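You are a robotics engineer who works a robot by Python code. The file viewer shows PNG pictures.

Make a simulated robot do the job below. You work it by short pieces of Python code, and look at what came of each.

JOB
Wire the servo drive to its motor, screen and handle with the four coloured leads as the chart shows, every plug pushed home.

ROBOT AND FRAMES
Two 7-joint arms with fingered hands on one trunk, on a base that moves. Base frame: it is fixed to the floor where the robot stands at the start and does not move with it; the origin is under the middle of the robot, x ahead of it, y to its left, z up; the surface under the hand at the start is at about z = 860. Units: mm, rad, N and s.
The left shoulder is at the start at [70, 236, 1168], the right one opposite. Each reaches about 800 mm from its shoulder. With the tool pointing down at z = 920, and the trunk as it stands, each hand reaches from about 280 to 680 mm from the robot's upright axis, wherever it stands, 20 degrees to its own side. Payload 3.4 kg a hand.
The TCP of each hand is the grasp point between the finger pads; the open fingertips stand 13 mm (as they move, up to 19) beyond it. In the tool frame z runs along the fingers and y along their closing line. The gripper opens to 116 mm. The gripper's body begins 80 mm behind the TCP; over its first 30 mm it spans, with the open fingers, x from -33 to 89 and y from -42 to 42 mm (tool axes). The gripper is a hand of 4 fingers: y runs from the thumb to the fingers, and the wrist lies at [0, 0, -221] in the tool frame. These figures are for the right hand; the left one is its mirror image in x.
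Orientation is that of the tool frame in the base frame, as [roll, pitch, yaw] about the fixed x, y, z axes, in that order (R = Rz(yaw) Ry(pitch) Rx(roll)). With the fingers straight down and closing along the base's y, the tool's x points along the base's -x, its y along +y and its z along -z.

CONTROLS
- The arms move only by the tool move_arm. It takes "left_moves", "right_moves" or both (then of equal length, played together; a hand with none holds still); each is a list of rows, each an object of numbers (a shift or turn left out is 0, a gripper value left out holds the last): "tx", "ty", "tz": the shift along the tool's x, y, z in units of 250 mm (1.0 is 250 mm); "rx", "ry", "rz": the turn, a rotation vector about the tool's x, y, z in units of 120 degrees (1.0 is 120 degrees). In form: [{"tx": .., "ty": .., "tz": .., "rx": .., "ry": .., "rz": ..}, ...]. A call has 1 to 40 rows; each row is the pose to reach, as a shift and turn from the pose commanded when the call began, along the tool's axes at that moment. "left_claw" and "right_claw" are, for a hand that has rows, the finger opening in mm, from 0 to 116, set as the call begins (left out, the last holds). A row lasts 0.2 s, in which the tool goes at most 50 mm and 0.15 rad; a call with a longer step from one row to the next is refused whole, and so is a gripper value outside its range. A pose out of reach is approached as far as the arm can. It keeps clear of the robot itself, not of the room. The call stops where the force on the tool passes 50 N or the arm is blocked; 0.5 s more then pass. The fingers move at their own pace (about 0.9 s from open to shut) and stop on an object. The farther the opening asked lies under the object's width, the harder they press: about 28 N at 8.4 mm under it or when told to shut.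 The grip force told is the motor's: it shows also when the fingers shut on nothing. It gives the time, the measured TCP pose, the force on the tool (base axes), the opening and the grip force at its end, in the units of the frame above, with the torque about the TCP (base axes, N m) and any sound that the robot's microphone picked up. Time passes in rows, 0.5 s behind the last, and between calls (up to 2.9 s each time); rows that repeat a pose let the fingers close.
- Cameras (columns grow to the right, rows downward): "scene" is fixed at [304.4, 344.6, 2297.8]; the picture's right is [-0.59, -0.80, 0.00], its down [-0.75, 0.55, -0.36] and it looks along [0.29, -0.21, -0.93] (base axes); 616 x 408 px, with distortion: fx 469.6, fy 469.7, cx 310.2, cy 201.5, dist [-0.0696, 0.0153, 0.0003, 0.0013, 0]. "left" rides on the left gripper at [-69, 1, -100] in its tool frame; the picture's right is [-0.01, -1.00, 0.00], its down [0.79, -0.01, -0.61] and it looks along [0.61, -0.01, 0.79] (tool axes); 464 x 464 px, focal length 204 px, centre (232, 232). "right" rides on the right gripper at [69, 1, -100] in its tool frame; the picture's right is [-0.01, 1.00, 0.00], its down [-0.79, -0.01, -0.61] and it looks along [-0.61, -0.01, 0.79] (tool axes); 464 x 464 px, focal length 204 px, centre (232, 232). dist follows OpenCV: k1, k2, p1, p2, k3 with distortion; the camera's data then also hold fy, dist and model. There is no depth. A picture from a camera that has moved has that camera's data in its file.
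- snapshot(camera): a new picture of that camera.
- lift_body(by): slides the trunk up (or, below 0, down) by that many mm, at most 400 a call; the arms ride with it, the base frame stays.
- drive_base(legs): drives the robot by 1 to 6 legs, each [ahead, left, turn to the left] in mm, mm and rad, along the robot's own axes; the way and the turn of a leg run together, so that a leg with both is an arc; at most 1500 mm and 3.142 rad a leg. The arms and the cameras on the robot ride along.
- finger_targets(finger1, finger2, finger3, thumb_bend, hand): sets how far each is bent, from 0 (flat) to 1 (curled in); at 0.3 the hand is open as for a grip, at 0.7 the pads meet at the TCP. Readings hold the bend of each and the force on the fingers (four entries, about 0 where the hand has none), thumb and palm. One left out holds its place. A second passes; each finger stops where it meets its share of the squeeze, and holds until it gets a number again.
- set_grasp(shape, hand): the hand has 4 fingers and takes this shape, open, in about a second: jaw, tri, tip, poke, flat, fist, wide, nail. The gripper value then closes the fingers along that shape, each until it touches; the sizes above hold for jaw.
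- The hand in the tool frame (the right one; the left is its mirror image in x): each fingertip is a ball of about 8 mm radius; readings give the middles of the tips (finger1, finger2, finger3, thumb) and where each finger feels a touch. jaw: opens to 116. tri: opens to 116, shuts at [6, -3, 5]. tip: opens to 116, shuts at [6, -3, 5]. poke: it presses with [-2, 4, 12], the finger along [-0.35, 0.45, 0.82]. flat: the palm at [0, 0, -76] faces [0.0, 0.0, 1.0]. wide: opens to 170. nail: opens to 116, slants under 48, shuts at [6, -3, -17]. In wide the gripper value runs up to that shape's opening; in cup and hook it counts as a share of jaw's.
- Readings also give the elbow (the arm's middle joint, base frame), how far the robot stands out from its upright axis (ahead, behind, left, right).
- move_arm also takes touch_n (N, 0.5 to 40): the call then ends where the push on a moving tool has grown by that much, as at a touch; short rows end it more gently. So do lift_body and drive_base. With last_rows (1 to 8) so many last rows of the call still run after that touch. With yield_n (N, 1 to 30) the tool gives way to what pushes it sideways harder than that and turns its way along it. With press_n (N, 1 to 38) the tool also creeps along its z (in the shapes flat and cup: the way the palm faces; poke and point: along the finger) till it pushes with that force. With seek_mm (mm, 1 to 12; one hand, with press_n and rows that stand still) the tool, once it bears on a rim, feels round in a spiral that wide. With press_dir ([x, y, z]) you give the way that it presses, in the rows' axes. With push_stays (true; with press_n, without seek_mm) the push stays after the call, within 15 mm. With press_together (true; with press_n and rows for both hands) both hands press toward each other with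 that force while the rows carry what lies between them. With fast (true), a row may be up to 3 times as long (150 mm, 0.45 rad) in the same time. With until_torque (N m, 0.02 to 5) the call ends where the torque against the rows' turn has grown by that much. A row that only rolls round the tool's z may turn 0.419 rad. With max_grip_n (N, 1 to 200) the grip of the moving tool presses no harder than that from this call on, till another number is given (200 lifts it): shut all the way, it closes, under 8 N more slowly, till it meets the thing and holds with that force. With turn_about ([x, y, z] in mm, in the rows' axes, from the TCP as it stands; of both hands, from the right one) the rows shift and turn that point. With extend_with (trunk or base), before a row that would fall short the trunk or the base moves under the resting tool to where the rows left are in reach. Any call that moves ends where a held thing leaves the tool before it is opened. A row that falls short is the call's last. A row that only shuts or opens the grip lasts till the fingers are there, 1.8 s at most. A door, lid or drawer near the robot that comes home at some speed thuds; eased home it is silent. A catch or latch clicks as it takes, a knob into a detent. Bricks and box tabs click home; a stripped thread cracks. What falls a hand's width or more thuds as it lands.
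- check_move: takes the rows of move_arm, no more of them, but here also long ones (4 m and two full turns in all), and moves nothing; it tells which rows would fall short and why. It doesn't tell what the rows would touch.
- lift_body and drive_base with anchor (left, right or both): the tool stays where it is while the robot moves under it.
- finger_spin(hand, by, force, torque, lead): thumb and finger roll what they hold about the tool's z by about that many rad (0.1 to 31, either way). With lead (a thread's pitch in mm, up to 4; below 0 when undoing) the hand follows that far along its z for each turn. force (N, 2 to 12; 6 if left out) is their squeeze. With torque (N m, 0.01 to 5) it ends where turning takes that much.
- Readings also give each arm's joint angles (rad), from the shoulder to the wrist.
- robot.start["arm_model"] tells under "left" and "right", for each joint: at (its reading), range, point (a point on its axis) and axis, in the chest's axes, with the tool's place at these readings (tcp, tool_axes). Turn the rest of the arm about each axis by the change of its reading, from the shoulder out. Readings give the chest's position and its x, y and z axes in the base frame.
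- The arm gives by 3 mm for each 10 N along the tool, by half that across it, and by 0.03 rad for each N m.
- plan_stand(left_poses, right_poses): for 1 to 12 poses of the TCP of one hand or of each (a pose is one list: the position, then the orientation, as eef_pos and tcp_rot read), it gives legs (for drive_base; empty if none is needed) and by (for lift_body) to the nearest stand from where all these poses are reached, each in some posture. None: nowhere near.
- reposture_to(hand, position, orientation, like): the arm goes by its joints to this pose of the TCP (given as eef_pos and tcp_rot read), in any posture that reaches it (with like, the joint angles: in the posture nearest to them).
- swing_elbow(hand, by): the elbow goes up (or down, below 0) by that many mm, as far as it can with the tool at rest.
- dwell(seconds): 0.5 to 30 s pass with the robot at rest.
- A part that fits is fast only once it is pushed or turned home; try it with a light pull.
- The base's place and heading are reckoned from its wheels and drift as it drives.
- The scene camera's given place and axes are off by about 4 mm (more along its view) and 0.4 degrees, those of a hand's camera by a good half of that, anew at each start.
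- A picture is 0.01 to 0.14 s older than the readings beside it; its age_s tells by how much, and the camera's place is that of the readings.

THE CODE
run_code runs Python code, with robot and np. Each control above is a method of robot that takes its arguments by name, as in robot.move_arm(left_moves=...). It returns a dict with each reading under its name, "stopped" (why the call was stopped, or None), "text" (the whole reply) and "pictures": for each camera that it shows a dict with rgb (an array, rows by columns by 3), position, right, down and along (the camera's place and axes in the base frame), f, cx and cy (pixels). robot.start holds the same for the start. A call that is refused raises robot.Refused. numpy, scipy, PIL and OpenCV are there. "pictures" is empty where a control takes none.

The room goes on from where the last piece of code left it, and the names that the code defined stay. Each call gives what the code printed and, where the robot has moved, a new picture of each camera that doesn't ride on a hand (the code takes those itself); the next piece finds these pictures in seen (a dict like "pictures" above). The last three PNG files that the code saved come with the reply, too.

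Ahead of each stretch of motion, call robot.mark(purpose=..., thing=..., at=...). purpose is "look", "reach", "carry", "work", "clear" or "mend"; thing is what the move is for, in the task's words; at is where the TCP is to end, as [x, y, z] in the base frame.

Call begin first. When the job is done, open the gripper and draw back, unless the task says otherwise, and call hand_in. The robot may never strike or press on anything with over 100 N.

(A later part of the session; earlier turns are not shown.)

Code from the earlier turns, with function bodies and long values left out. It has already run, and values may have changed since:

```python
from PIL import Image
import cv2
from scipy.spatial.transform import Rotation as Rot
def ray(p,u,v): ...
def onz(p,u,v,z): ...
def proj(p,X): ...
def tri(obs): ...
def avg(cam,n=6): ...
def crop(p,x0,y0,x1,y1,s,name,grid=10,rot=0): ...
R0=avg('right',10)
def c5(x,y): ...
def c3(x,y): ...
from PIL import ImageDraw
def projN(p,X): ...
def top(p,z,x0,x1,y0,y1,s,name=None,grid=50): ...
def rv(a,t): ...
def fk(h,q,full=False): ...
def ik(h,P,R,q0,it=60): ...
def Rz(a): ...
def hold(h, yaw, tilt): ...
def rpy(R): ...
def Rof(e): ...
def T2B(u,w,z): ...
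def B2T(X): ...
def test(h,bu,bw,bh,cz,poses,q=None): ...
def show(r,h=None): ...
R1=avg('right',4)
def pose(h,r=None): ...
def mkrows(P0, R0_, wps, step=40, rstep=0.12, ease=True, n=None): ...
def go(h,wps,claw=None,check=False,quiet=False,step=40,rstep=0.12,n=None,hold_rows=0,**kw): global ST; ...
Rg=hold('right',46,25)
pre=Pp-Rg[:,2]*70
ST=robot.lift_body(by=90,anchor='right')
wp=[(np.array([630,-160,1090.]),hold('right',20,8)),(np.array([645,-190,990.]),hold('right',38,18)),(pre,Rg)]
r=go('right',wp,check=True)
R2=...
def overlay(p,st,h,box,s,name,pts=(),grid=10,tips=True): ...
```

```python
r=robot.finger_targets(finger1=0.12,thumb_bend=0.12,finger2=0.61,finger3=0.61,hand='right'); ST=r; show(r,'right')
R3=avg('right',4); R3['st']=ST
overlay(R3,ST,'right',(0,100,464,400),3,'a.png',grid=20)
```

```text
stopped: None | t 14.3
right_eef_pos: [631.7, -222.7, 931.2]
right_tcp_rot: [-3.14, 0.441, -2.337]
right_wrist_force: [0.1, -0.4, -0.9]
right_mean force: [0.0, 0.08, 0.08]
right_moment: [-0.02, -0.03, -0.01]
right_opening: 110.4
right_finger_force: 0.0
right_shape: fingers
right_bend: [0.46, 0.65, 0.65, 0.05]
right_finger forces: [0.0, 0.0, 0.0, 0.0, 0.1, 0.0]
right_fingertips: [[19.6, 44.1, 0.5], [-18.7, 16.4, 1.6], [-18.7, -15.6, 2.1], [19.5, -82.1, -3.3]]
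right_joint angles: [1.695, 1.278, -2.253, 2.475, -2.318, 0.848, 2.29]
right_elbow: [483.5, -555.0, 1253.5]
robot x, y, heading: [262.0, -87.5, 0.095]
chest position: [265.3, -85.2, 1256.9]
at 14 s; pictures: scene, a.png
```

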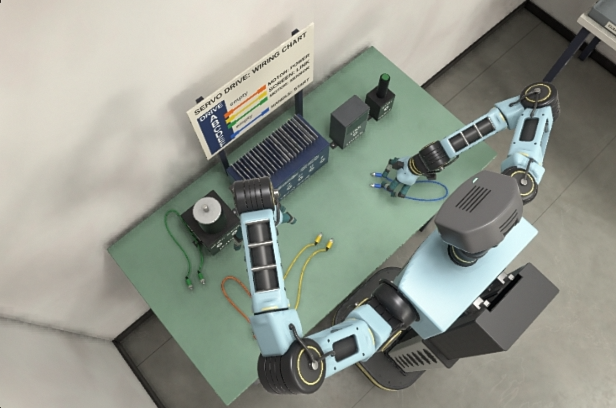

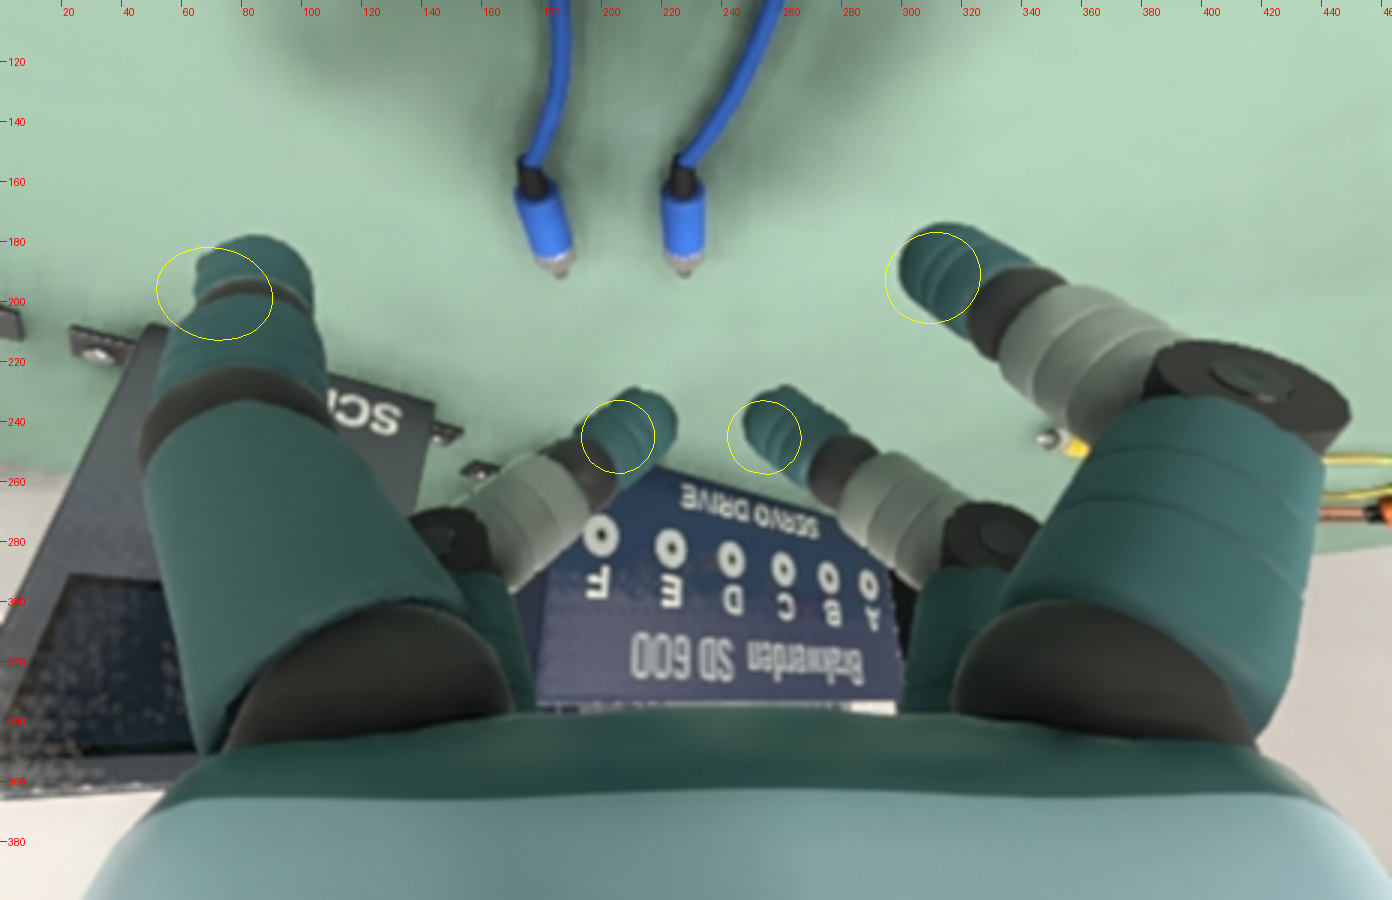

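```python
def tipsnow(h):
    r=robot.check_move(**{h+'_moves':[dict(tx=0.0)]})
    import re,json
    l=[x for x in r['text'].split('\n') if 'fingertips' in x][0]
    T=np.array(json.loads(l[l.index('[['):])); P,R=pose(h); return (T-P)@R
print(tipsnow('right'))
R3b=avg('right',4); R3b['st']=ST
overlay(R3b,ST,'right',(0,100,464,400),3,'a.png',grid=20)
overlay(R3b,ST,'right',(180,220,300,310),10,'b.png',grid=5)
```

```text
[[ 18.92  45.15   2.28]
 [-18.98  17.61   3.62]
 [-19.07 -14.22   3.72]
 [ 19.17 -80.    -0.96]]
at 14 s; pictures: scene, a.png, b.png
```

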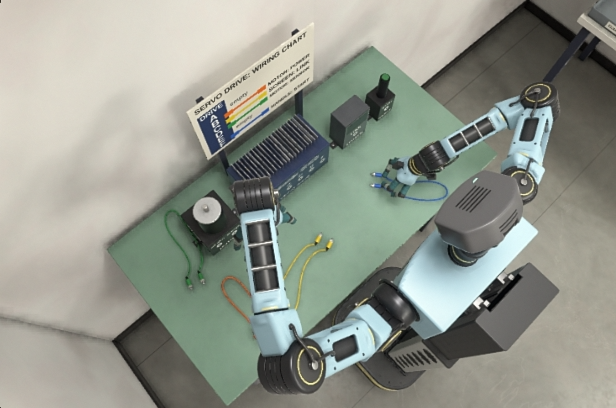

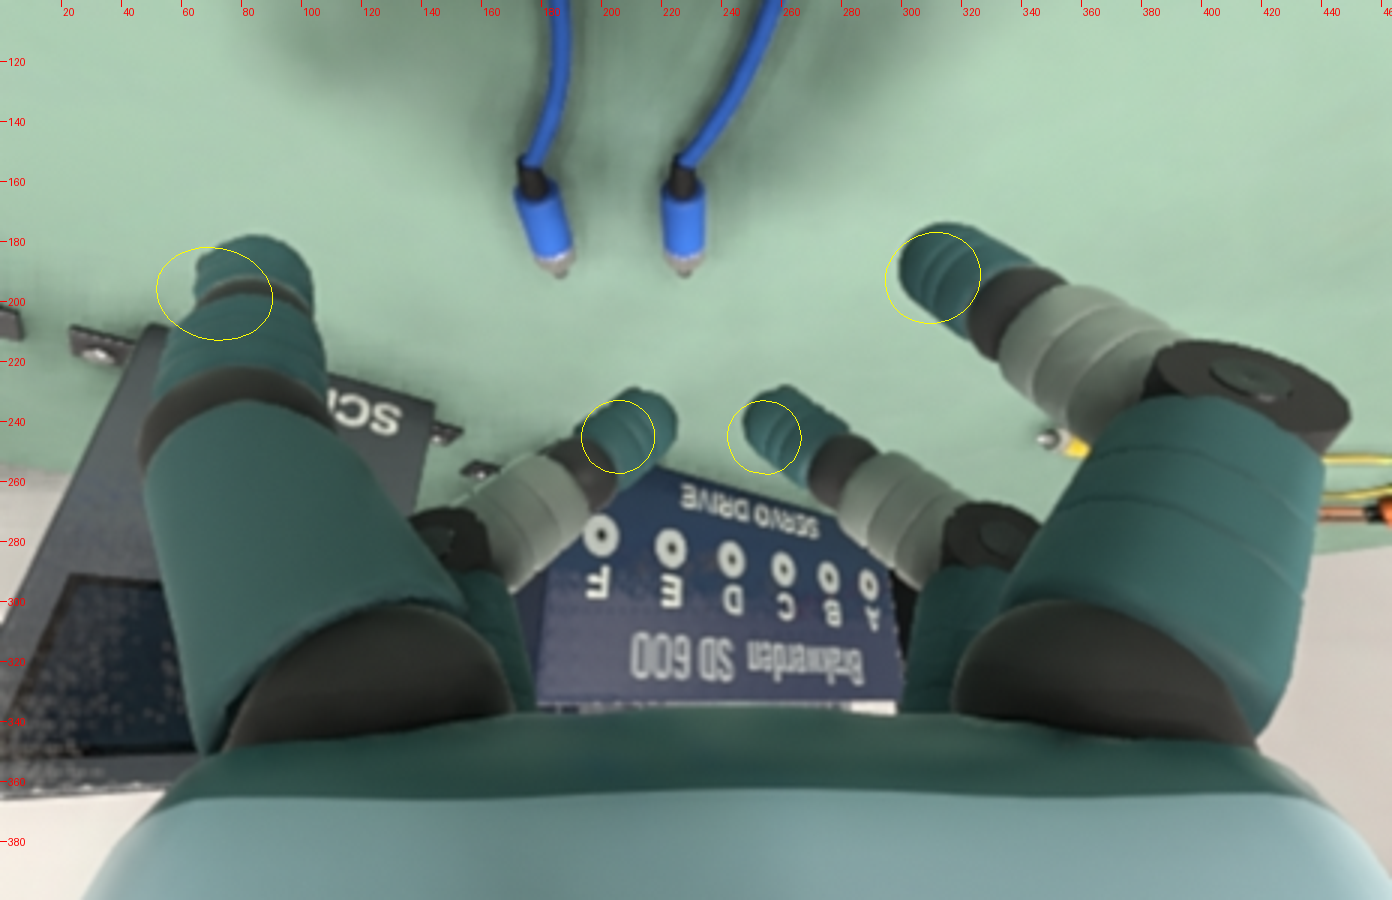

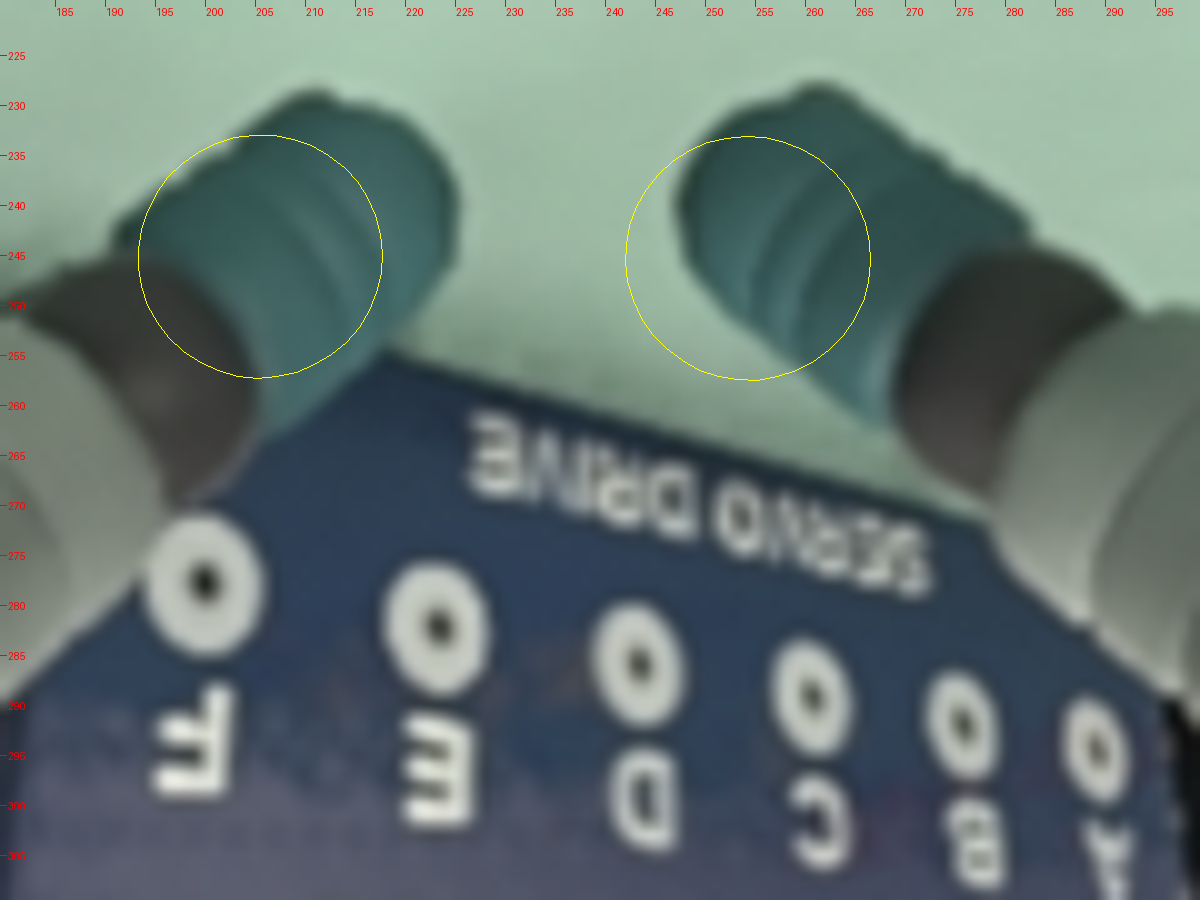

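```python
r=robot.finger_targets(finger1=0.12,finger2=0.57,finger3=0.57,hand='right'); ST=r; show(r,'right')
R4=avg('right',4); R4['st']=ST
overlay(R4,ST,'right',(0,100,464,400),3,'a.png',grid=20)
```

```text
stopped: None | t 15.7
right_eef_pos: [631.7, -222.7, 931.2]
right_tcp_rot: [3.141, 0.441, -2.337]
right_wrist_force: [0.0, -0.6, 0.1]
right_mean force: [0.03, -0.11, 0.08]
right_moment: [0.0, 0.03, 0.01]
right_opening: 132.4
right_finger_force: 0.1
right_shape: fingers
right_bend: [0.31, 0.56, 0.56, 0.02]
right_finger forces: [0.0, 0.0, 0.1, 0.1, 0.1, 0.1]
right_fingertips: [[19.2, 64.6, 2.1], [-19.0, 27.7, 3.6], [-18.9, -28.6, 3.4], [19.5, -82.1, -3.3]]
right_joint angles: [1.695, 1.278, -2.253, 2.475, -2.318, 0.848, 2.29]
right_elbow: [483.5, -555.0, 1253.5]
robot x, y, heading: [262.0, -87.5, 0.095]
chest position: [265.3, -85.2, 1256.9]
at 16 s; pictures: scene, a.png
```

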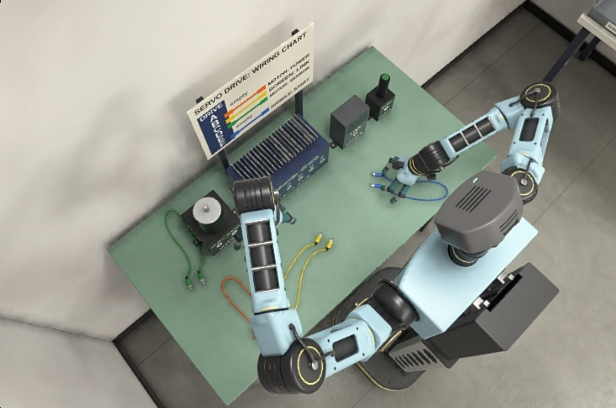

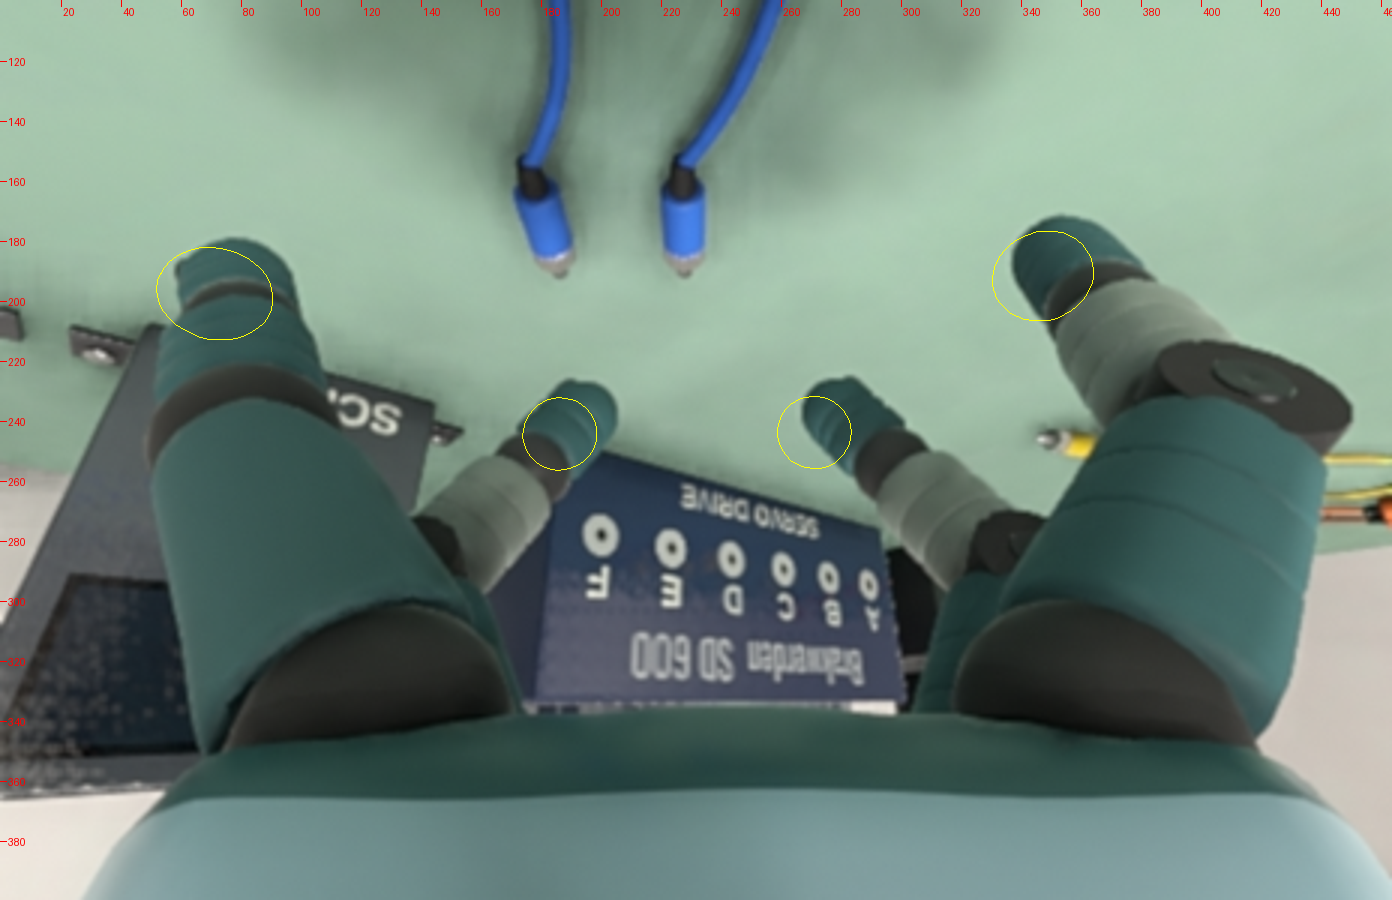

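```python
from scipy.optimize import least_squares
from scipy import ndimage as ndi
def fix(p,c):
    A=np.stack([p['right'],p['down'],p['along']],1); U,_,Vt=np.linalg.svd(A); A=U@Vt
    A2=A@Rot.from_rotvec(c[3:6]).as_matrix(); q=dict(p)
    q['position']=np.array(p['position'])+A@c[:3]; q['right'],q['down'],q['along']=A2.T
    return q
def ringc(p,u,v,rad,thr=None):
    s=8; x0=int(round(u-rad));y0=int(round(v-rad));n=int(2*rad)+1
    g=cv2.resize(p['rgb'][y0:y0+n,x0:x0+n].astype(np.float32).min(2),None,fx=s,fy=s,interpolation=cv2.INTER_CUBIC)
    t=(np.percentile(g,92)+np.percentile(g,25))/2 if thr is None else thr
    m=ndi.binary_fill_holes(g>t); m=ndi.binary_opening(m,iterations=s)
    lab,k=ndi.label(m); l=lab[int((v-y0+.5)*s),int((u-x0+.5)*s)]
    yy,xx=np.nonzero(lab==l)
    c=np.array([x0+(xx.mean()+.5)/s-.5,y0+(yy.mean()+.5)/s-.5]); ev=np.sqrt(np.linalg.eigvalsh(np.cov(xx,yy)))*4/s
    return c,ev
obs={}
for n,(u,v) in dict(F=(200,278),E=(223,282),D=(243,286),C=(260.5,289),B=(276,292),A=(289,294.5)).items():
    c,ev=ringc(R4,u,v,9); obs[n]=[(R4,c)]; print(n,c,ev)
for n,(u,v) in dict(F=(244.3,237),E=(263,235.5),D=(281.7,234),C=(300.7,232.6)).items():
    c,ev=ringc(R1,u,v,6); obs[n].append((R1,c)); print(n,c,ev, tri([(p,*c) for p,c in obs[n]]))
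overlay(R4,R4['st'],'right',(170,215,300,265),10,'a.png',grid=5)
overlay(R2,R2['st'],'right',(170,180,310,290),9,'b.png',grid=5,tips=False)
overlay(R1,robot.start,'right',(85,160,395,260),5,'c.png',grid=10,tips=False)
```

```text
F [199.77 277.97] [11.65 14.02]
E [223.19 282.33] [ 9.98 13.08]
D [243.3  286.03] [ 8.61 12.21]
C [260.67 289.35] [ 7.55 11.47]
B [275.74 292.16] [ 6.85 10.91]
A [289.06 294.61] [ 6.33 10.56]
F [244.35 237.11] [6.03 8.63] (array([820.06, -99.78, 905.59]), [0.9, 0.9])
E [263.35 237.38] [ 7.64 10.91] (array([820.6 , -49.24, 904.56]), [0.6, 0.6])
D [281.73 234.2 ] [6.06 8.89] (array([811.94,  -3.33, 904.51]), [0.9, 0.9])
C [301.47 234.17] [ 7.32 11.86] (array([811.51,  48.32, 903.71]), [0.3, 0.3])
at 16 s; pictures: a.png, b.png, c.png
```

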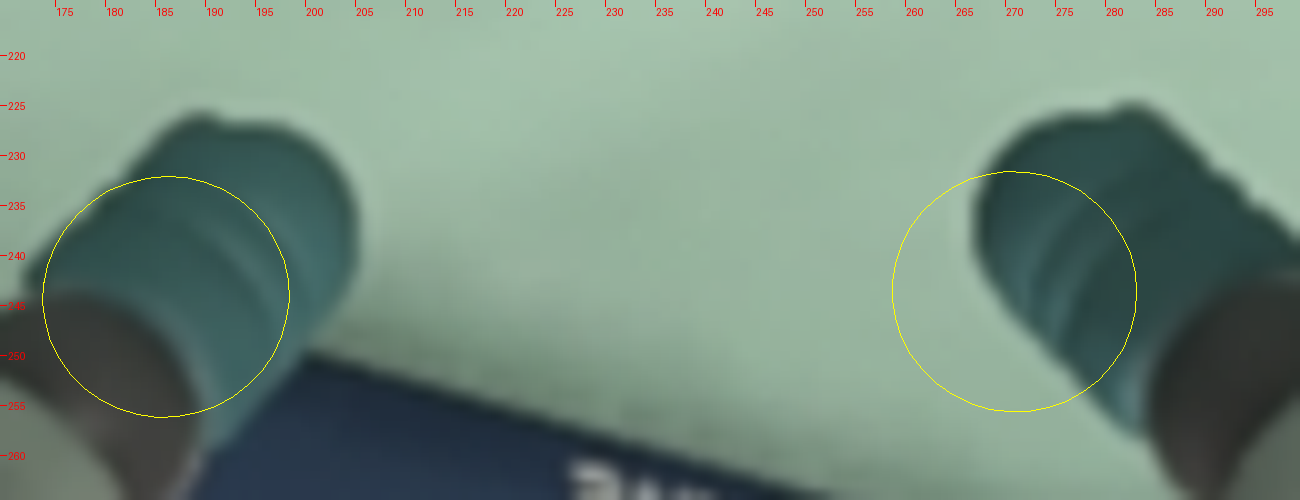

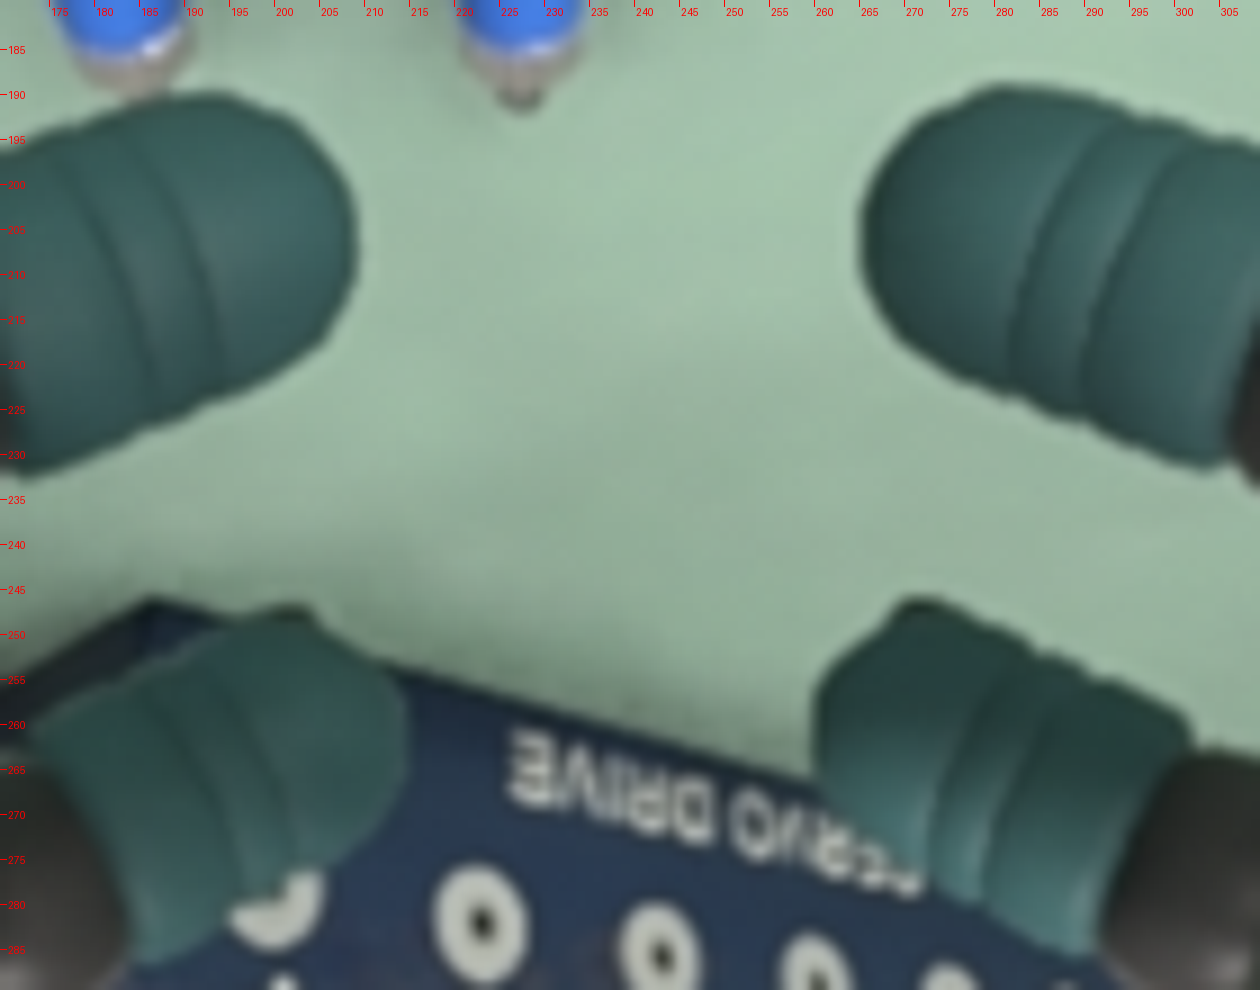

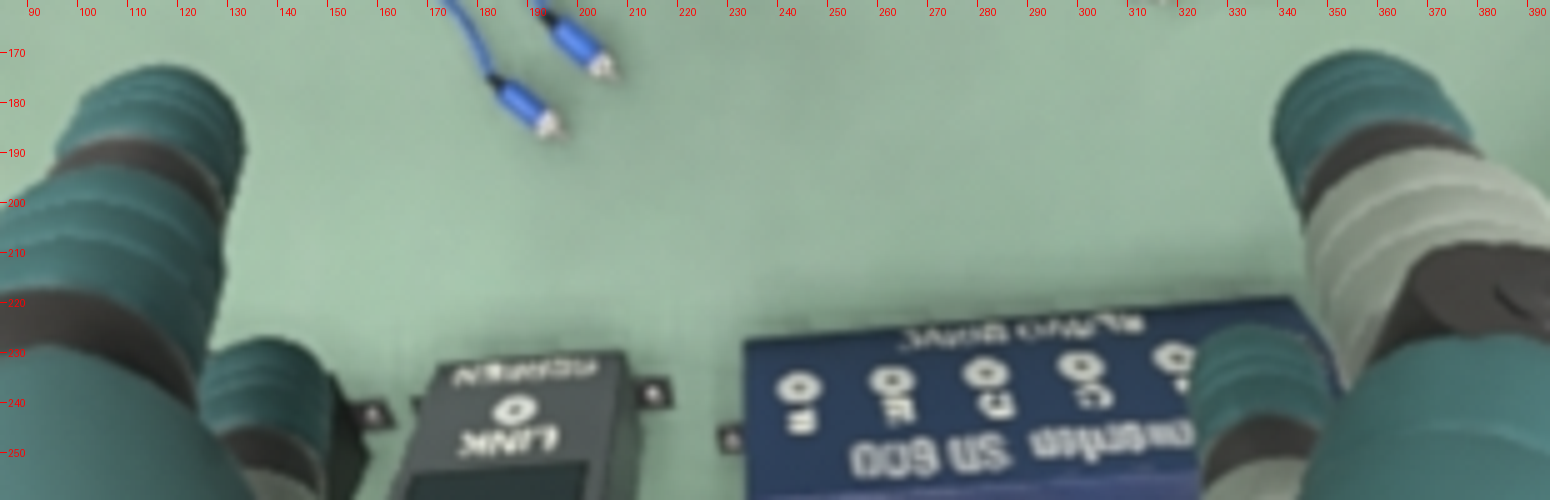

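```python
def nomcam(h):
    p=p0_right if h=='right' else p0_left
    P,R=pose(h,robot.start)
    return dict(position=R.T@(p['position']-P),right=R.T@p['right'],down=R.T@p['down'],along=R.T@p['along'],f=p['f'],cx=p['cx'],cy=p['cy'])
print(nomcam('right'),nomcam('left'))
NC={'right':dict(position=np.array([69.3,1.,-100.]),right=np.array([-0.0085,1,0.0005]),down=np.array([-0.7935,-0.0075,-0.6085]),along=np.array([-0.6085,-0.0052,0.7935]),f=203.5,cx=232.,cy=232.)}
NC['right']=nomcam('right'); NC['left']=nomcam('left')
# tangent observations: (tip centre, kind, value, sign)  sign=+1: ball lies on larger side
TO={'right':[([19,-20.9,-18.2],'u',209.3,-1),([19,-20.9,-18.2],'v',189.8,1),([19,20.9,-18.2],'u',265.2,1),([19,20.9,-18.2],'v',188.8,1),
 ([-19,-21.1,-18.2],'u',215.0,-1),([-19,21.1,-18.2],'u',259.8,1),
 ([-19,-66,5],'u',151,-1),([-19,-66,5],'v',226.8,1),([-19,66,5],'u',323.5,1),([-19,66,5],'v',224.3,1),
 ([19,-66,5],'u',133.3,-1),([19,-66,5],'v',172.7,1),([19,66,5],'u',339.0,1),([19,66,5],'v',169.5,1),
 ([-19,-28.3,3.5],'u',205.3,-1),([-19,-28.3,3.5],'v',226.8,1),([-19,28.,3.5],'u',266.8,1),([-19,28.,3.5],'v',225.8,1),
 ([-19,-16,1.9],'u',225.4,-1),([-19,-16,1.9],'v',229.8,1),([-19,16,1.9],'u',247.,1)]}
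def tanres(h,c,r):
    q=fix(NC[h],c); out=[]
    for C,k,val,sg in TO[h]:
        a=(val-232)/203.5; n=(q['right'] if k=='u' else q['down'])-a*q['along']; n/=np.linalg.norm(n)
        out.append(sg*n@(np.array(C)-q['position'])-r)
    return np.array(out)
f=lambda x: np.r_[tanres('right',x[:6],x[6])/0.4,x[:3]/3,x[3:6]/0.005,(x[6]-8)/1]
s=least_squares(f,np.r_[np.zeros(6),8]); np.set_printoptions(precision=3); print(s.x); print(tanres('right',s.x[:6],s.x[6]))
CAL={'right':s.x[:6]}
np.set_printoptions(precision=2)
obs['E'][1]=(R1,np.array([263.0,235.6])); obs['C'][1]=(R1,np.array([300.7,232.7]))
for n in 'FEDC':
    X,e=tri([(fix(p,CAL['right']),*c) for p,c in obs[n]]); print(n,X,B2T(X),e)
for n,a,b in [('b1 boot',(226.5,153.5),(192.7,162)),('b2 boot',(174.5,153.5),(182.2,174.8)),('b1 tip',(227.4,189.5),(207.8,175.6)),('b2 tip',(186,189.5),(197.5,187.2)),('dr corner',(186.5,246),(233.3,227.5))]:
    print(n,tri([(fix(R4,CAL['right']),*a),(fix(R1,CAL['right']),*b)]))
```

```text
{'position': array([ 70.5 ,   2.05, -98.86]), 'right': array([-0.01,  1.  ,  0.  ]), 'down': array([-0.79, -0.01, -0.61]), 'along': array([-0.61, -0.01,  0.79]), 'f': 203.5, 'cx': 232.0, 'cy': 232.0} {'position': array([ -69.8 ,    0.88, -101.  ]), 'right': array([-0.01, -1.  , -0.  ]), 'down': array([ 0.79, -0.  , -0.61]), 'along': array([ 0.61, -0.01,  0.79]), 'f': 203.5, 'cx': 232.0, 'cy': 232.0}
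[-3.811  3.172  0.757 -0.006 -0.003  0.006  8.022]
[-0.159 -0.14  -0.199 -0.214  0.25  -0.122  0.023  0.22  -0.764  0.399 -0.309 -0.576  0.245 -0.609 -0.461  0.684 -0.241  0.712  0.696 -0.477  1.044]
F [ 822.79 -104.68  911.24] [ 808.97 -183.06  911.24] [0.1, 0.1]
E [818.98 -56.89 910.89] [ 809.76 -135.12  910.89] [0.2, 0.2]
D [815.12  -9.16 910.69] [810.49 -87.25 910.69] [0.1, 0.1]
C [810.99  38.48 910.71] [810.95 -39.43 910.71] [0.2, 0.2]
b1 boot (array([ 641.3 , -221.06,  869.65]), [0.2, 0.2])
b2 boot (array([ 670.09, -249.01,  869.29]), [0.1, 0.1])
b1 tip (array([ 672.66, -190.24,  869.12]), [0.4, 0.4])
b2 tip (array([ 701.75, -217.57,  868.03]), [0.3, 0.3])
dr corner (array([ 826.36, -132.95,  863.62]), [0.4, 0.4])
at 16 s; pictures: none, as the robot has not moved
```

```python
np.set_printoptions(precision=4)
for p in [R2,R3,R4]:
    P,R=pose('right',p['st']); print(R.T@(p['position']-P),R.T@p['right'],R.T@p['along'],p['position'],P)
print(R0['position'],R1['position'],robot.start['right_eef_pos'])
np.set_printoptions(precision=2)
```

```text
[ 69.4394   2.8124 -99.445 ] [-0.0085  1.      0.0023] [-0.6062 -0.0069  0.7953] [ 556.9 -296.7  991.5] [ 631.6 -222.6  931.1]
[ 69.2794   2.3545 -99.4941] [-0.0076  1.     -0.0011] [-0.6055 -0.0037  0.7959] [ 557.  -296.7  991.6] [ 631.7 -222.7  931.2]
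[ 69.3421   2.644  -99.5182] [-0.0077  1.      0.001 ] [-0.6055 -0.0054  0.7959] [ 556.9 -296.7  991.6] [ 631.7 -222.7  931.2]
[ 484.  -127.5 1316.4] [ 486.6 -127.7 1318.6] [554.3, -129.5, 1217.4]
at 16 s; pictures: none, as the robot has not moved
```

```python
NC['right']['position']=np.array([69.3,2.0,-99.6])
s=least_squares(f,np.r_[np.zeros(6),8]); CAL['right']=s.x[:6]; print(s.x)
def axes(p): return np.stack([p['right'],p['down'],p['along']],1)
def shot(h,n=4):
    p=avg(h,n); q=fix(p,CAL[h]); c=fix(NC[h],CAL[h])
    R=axes(q)@axes(c).T; q['R']=R; q['P']=q['position']-R@c['position']; q['st']=ST; q['raw']={k:p[k] for k in p if k!='rgb'}
    return q
def toolcam(h,p):
    c=fix(NC[h],CAL[h]); c['rgb']=p['rgb']; return c
PT={'right':np.array([-19.,0,3.5]),'left':np.array([19.,0,3.5])}
def tcp_for(h,X,R,pt=None): return np.array(X,float)-R@(PT[h] if pt is None else pt)
def dirv(a): return np.array([np.cos(np.radians(a)),np.sin(np.radians(a)),0])
Rg=hold('right',44.5,3); G=np.array([641.3,-221.1,871.6])+dirv(44.5)*17
hov=tcp_for('right',G+[0,0,24],Rg)
go('right',[(hov,Rg)],check=True)
go('right',[(hov,Rg)],quiet=True)
r=robot.finger_targets(finger1=0.05,thumb_bend=0.05,finger2=0.61,finger3=0.61,hand='right'); ST=r; show(r,'right')
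R5=shot('right'); print(R5['P'])
def ov(p,h,box,s,name,pts=(),grid=10):
    st={h+'_eef_pos':p['P'],h+'_tcp_rot':rpy(p['R']),h+'_fingertips':p['st'][h+'_fingertips']}
    return overlay(p,st,h,box,s,name,pts,grid)
ov(R5,'right',(0,100,464,400),3,'a.png',grid=20)
ov(R5,'right',(150,170,300,280),8,'b.png',grid=5,pts=[[641.3,-221.1,869.6],[672.7,-190.2,869.1]])
```

```text
[-3.78  1.82  0.6  -0.01 -0.    0.01  8.02]
6 every row is in reach
right fingertips at the last pose, as now bent (base frame): [[580.0, -188.0, 893.0], [633.0, -188.0, 893.0], [672.0, -228.0, 894.0], [683.0, -293.0, 899.0]]
stopped: None | t 18.4
right_eef_pos: [639.9, -220.8, 897.3]
right_tcp_rot: [-3.141, 0.049, -2.366]
right_wrist_force: [0.8, -0.1, 0.4]
right_mean force: [-0.16, -0.21, -0.09]
right_moment: [-0.01, 0.03, -0.01]
right_opening: 161.3
right_finger_force: 0.1
right_shape: fingers
right_bend: [0.05, 0.61, 0.61, 0.07]
right_finger forces: [0.0, 0.0, 0.0, 0.0, 0.1, 0.0]
right_fingertips: [[18.5, 88.4, -8.0], [-18.4, 20.4, 4.3], [-18.7, -21.4, 4.0], [19.0, -87.9, -7.9]]
right_joint angles: [1.646, 0.899, -2.138, 2.183, -1.876, 1.093, 2.236]
right_elbow: [561.9, -494.3, 1253.9]
robot x, y, heading: [262.0, -87.5, 0.095]
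chest position: [265.3, -83.4, 1256.2]
[ 639.95 -221.89  897.21]
at 18 s; pictures: scene, a.png, b.png
```

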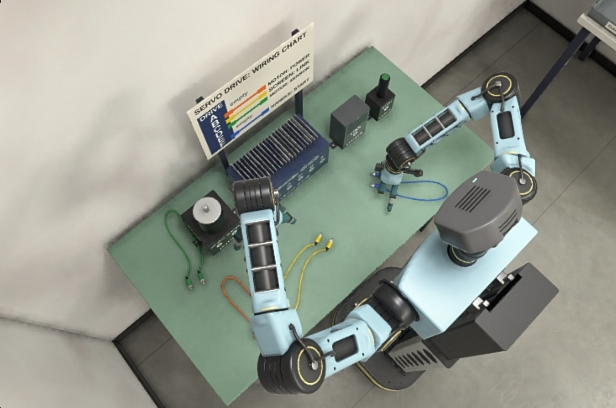

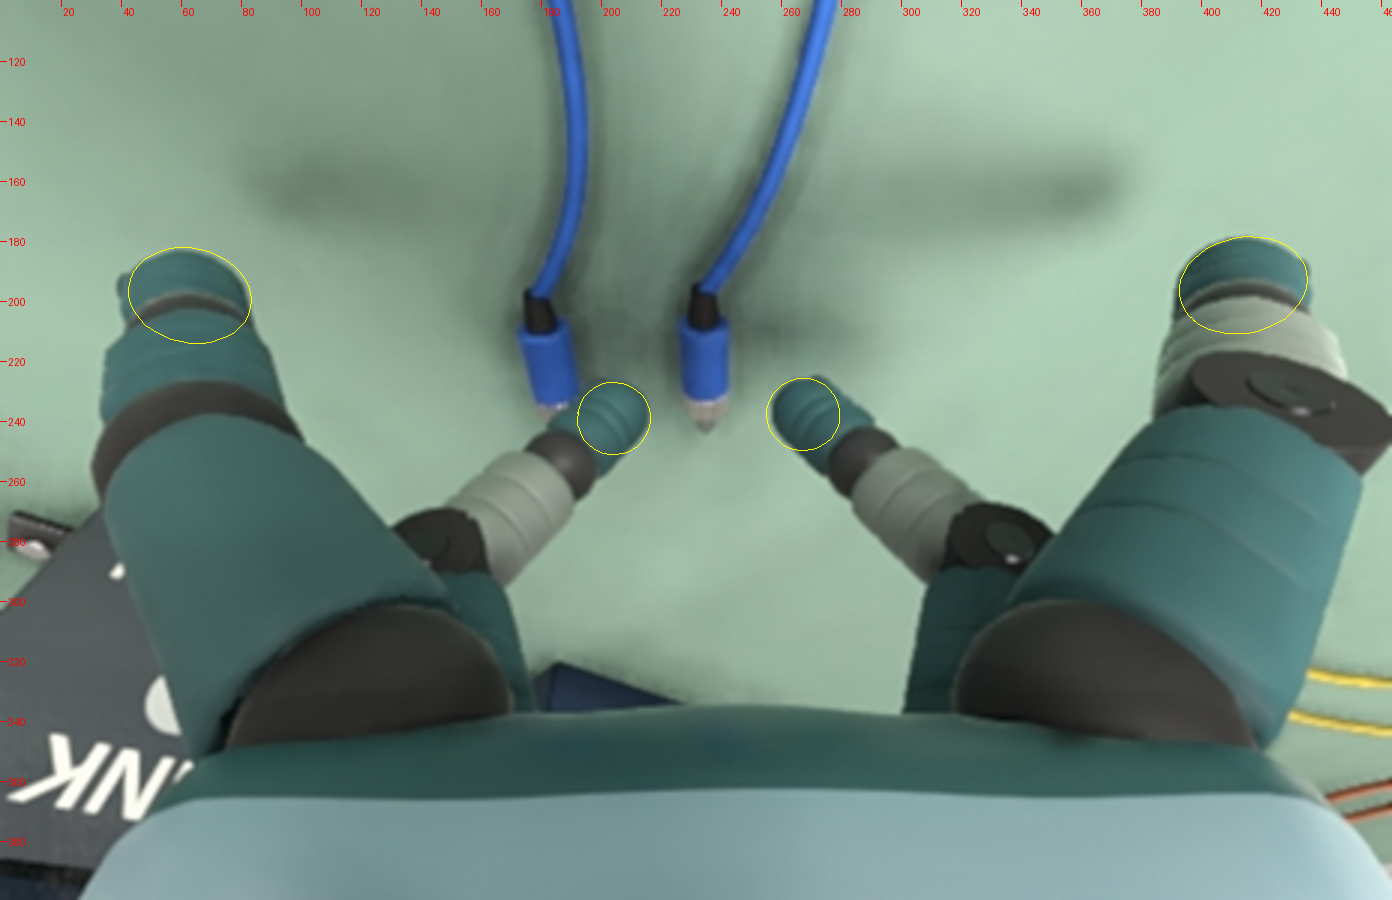

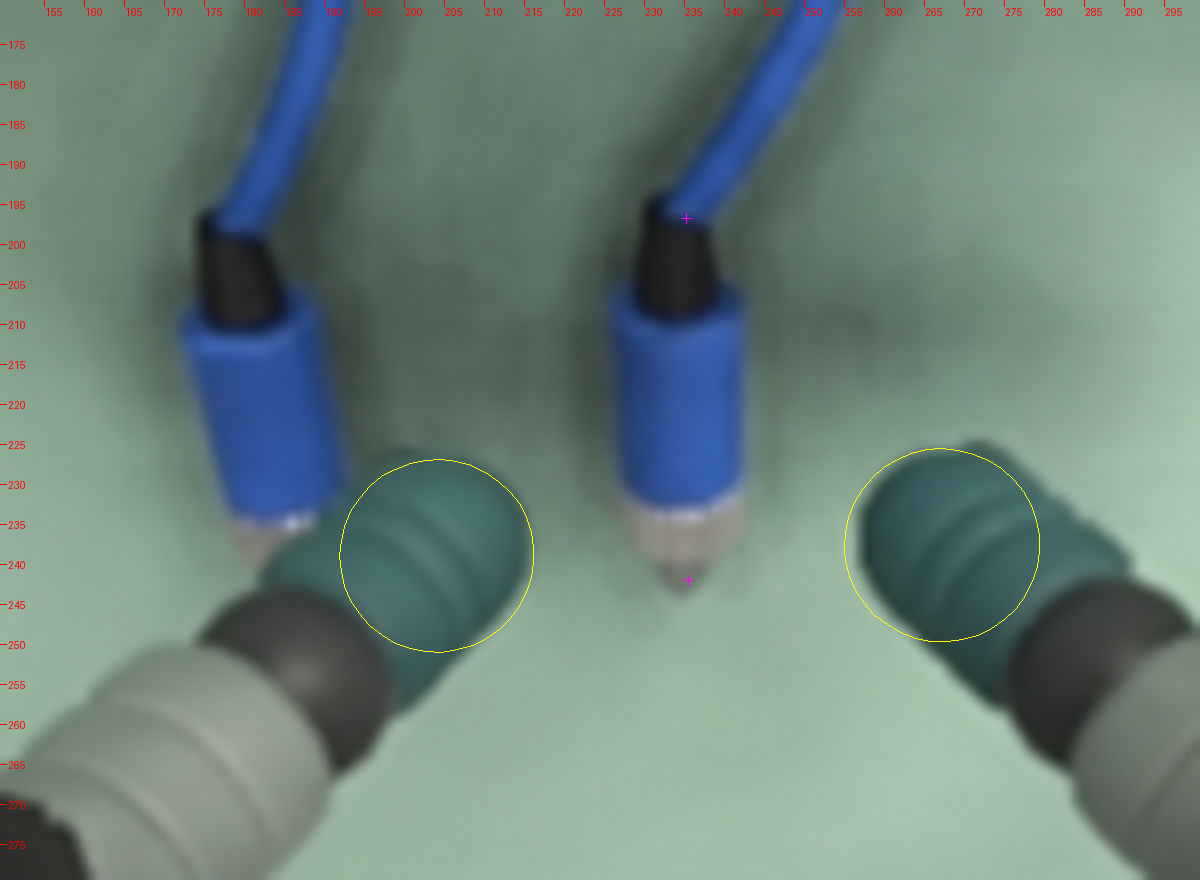

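```python
PM={'blue':dict(Lb=9,rb=3.6,L=20,r=5.9,Lc=5.5,Lp=9.5,rp=2.5),'yellow':dict(Lb=9,rb=4,L=21,r=6.8,Lc=6,Lp=12,rp=2),
    'green':dict(Lb=9,rb=4,L=21,r=6.5,Lc=6,Lp=12,rp=2),'orange':dict(Lb=10,rb=4.5,L=22,r=8,Lc=6.5,Lp=30,rp=3.2)}
def circ(C,d,r,n=40):
    a=np.cross(d,[0.01,0.02,1.]);a/=np.linalg.norm(a);b=np.cross(d,a);k=np.linspace(0,2*np.pi,n)
    return C+r*(np.outer(np.cos(k),a)+np.outer(np.sin(k),b))
def hull(p,O,d,s0,s1,r0,r1):
    u,v=projN(p,np.vstack([circ(O+d*s0,d,r0),circ(O+d*s1,d,r1)]))
    uv=np.stack([u,v],1); idx=cv2.convexHull(uv.astype(np.float32),returnPoints=False)[:,0]; return uv[idx]
def drawplug(im,p,box,s,O,d,m):
    D=ImageDraw.Draw(im); x0,y0=box[:2]
    for a,b,r0,r1,col in [(-m['Lb'],0,m['rb']*.8,m['rb'],(255,255,255)),(0,m['L'],m['r'],m['r'],(255,0,255)),(m['L'],m['L']+m['Lc'],m['r']*.95,m['r']*.95,(255,255,0)),(m['L']+m['Lc'],m['L']+m['Lc']+m['Lp'],m['rp'],m['rp'],(255,0,0))]:
        H=hull(p,O,d,a,b,r0,r1); H=(np.vstack([H,H[:1]])-[x0,y0]+.5)*s; D.line([tuple(x) for x in H],fill=col)
def score(rgb,col):
    r,g,b=[rgb[...,i].astype(np.float32) for i in range(3)]; S=r+g+b+30
    return {'blue':(b-(r+g)/2)/S,'yellow':((r+g)/2-b)/S+ (r-g)/S,'orange':(r-(g+b)/2)/S,'green':(g-(r+b)/2)/S}[col]
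def ortho(p,O,d,name,s=10,L0=-25,L1=65,W=25):
    # picture laid on the plane through the plug's axis that faces the camera
    v=O-p['position']; a=np.cross(d,v); a/=np.linalg.norm(a)
    ss=np.arange(L1,L0,-1/s); ww=np.arange(-W,W,1/s); A,B=np.meshgrid(ss,ww,indexing='ij')
    u,vv=projN(p,O+A[...,None]*d+B[...,None]*a)
    im=Image.fromarray(cv2.remap(p['rgb'],u.astype(np.float32),vv.astype(np.float32),cv2.INTER_CUBIC)); D=ImageDraw.Draw(im,'RGBA')
    for x in range(int(np.ceil(L0/5))*5,L1,5): D.line([0,(L1-x)*s,im.width,(L1-x)*s],fill=(255,0,0,70)); D.text((2,(L1-x)*s),str(x),fill=(255,0,0))
    for x in range(-W+5,W,5): D.line([(x+W)*s,0,(x+W)*s,im.height],fill=(255,0,0,70)); D.text(((x+W)*s+2,2),str(x),fill=(255,0,0))
    im.save(name); return im
Xb,e1=tri([(fix(R4,CAL['right']),226.5,153.5),(fix(R1,CAL['right']),192.7,162),(R5,234.3,195.8)])
Xt,e2=tri([(fix(R4,CAL['right']),227.4,189.5),(fix(R1,CAL['right']),207.8,175.6),(R5,234.7,241.5)])
print(Xb,e1,Xt,e2)
b=onz(R5,234.3,195.8,869.5); t=onz(R5,234.7,241.5,869.5); d=(t-b)/np.linalg.norm(t-b); print(b,t,np.degrees(np.arctan2(d[1],d[0])),np.linalg.norm(t-b))
O=b+d*9; box=(205,180,265,255); im=crop(R5,*box,14,'a.png',grid=5); drawplug(im,R5,box,14,O,d,PM['blue']); im.save('a.png')
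ortho(fix(R1,CAL['right']),O,d,'b.png')
```

```text
[ 641.09 -221.36  867.92] [0.2, 1.0, 0.8] [ 672.42 -190.5   867.81] [0.5, 0.5, 1.0]
[ 641.28 -222.1   869.5 ] [ 672.44 -191.45  869.5 ] 44.5312979336658 43.704743248095426
at 18 s; pictures: a.png, b.png
```

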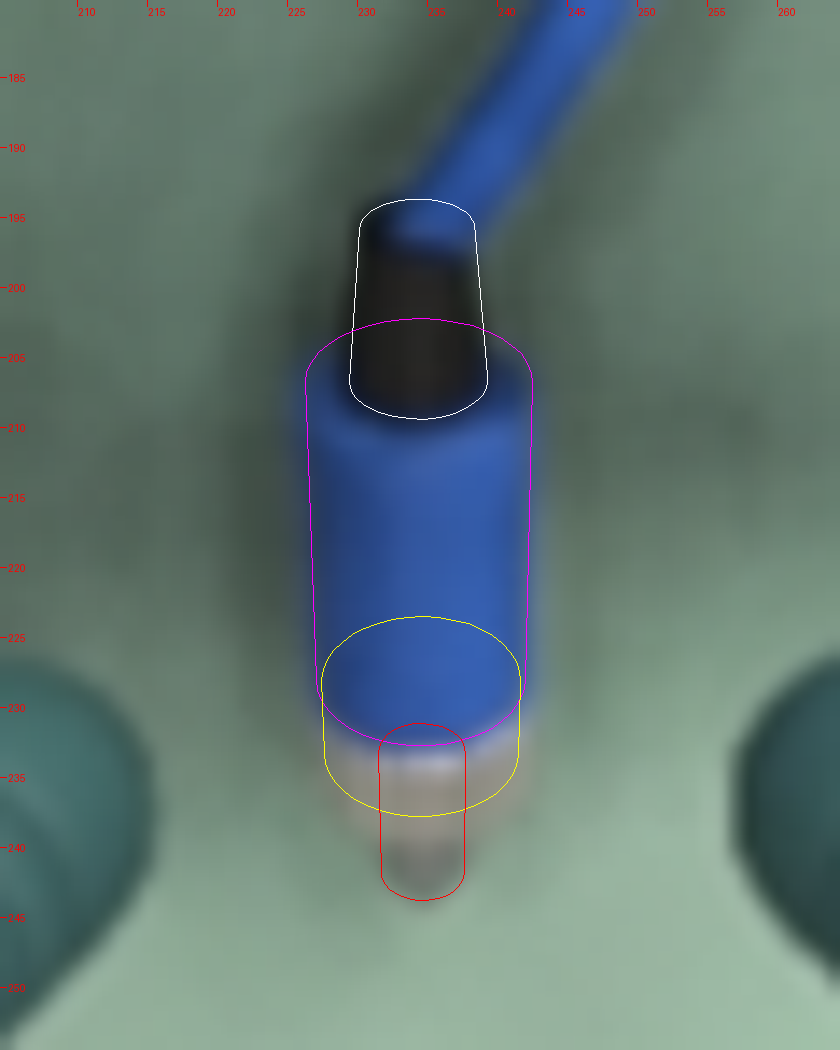

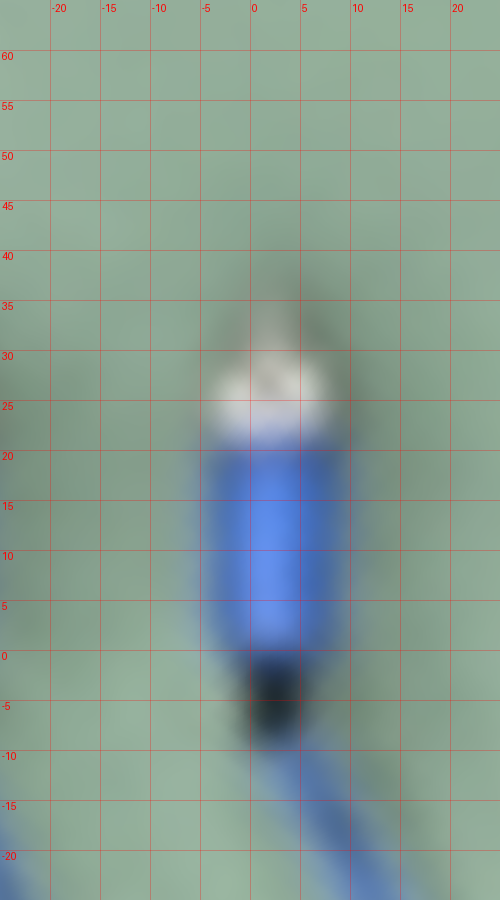

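```python
PM['blue'].update(L=20.5,r=6,Lc=7.5,Lp=8)
def gop(h,p,wps,claw=None,check=False,quiet=False,step=40,rstep=0.12,n=None,hold_rows=0,ease=True,**kw):
    # like go(), but from the pose that the picture p gives
    global ST
    rows=mkrows(p['P'],p['R'],wps,step,rstep,n=n,ease=ease); rows+=[rows[-1]]*hold_rows
    a={h+'_moves':rows}
    if check:
        r=robot.check_move(**a); print(len(rows),r['text'].split('\n')[0]); return r
    if claw is not None: a[h+'_claw']=claw
    r=robot.move_arm(**a,**kw); ST=r
    if not quiet: brief(r,h)
    return r
def brief(r,h):
    print('stopped:',r['stopped'],'| t',r['time_s'])
    for l in r['text'].split('\n'):
        k=l.split(':')[0]
        if k.startswith(('left','right')):
            if k.startswith(h) and not any(x in k for x in ('shape','elbow','opening','allow')): print('  ',l)
        elif not k.startswith(('time_s','stands','chest','trunk','robot x')): print('  ',l)
Rg=hold('right',44.5,3); G=O+d*9; G[2]=871.5
r=gop('right',R5,[(tcp_for('right',G+[0,0,12],Rg),Rg),(tcp_for('right',G+[0,0,-5],Rg),Rg)],step=4,touch_n=2,ease=False)
R6=shot('right'); print(R6['P']+R6['R']@PT['right'])
ov(R6,'right',(150,170,300,280),8,'b.png',grid=5)
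```

```text
stopped: stopped in row 8 (right hand): the force on the tool changed by as much as was asked; the commanded pose now lies on the row's line, as far along as the tool got | t 20.7
   right_eef_pos: [639.2, -221.5, 873.9]
   right_tcp_rot: [3.141, 0.056, -2.365]
   right_wrist_force: [0.1, -1.8, 6.0]
   right_moment: [0.01, -0.1, 0.02]
   right_finger_force: 3.0
   right_bend: [0.05, 0.61, 0.61, 0.07]
   right_finger forces: [0.0, 2.0, 3.6, 0.0, 0.1, 0.0]
   right_fingertips: [[18.5, 88.4, -8.0], [-18.7, 21.4, 5.1], [-19.4, -20.8, 4.9], [19.0, -87.9, -7.9]]
   right_touch: [-, [-14.0, 23.5, 13.9], [-13.6, -23.2, 13.8], -]
   right_joint angles: [1.585, 0.885, -2.154, 2.143, -1.941, 1.047, 2.244]
   stopped in row 8 (right hand): the force on the tool changed by as much as was asked; the commanded pose now lies on the row's line, as far along as the tool got
[ 652.99 -210.15  871.65]
at 21 s; pictures: scene, b.png
```

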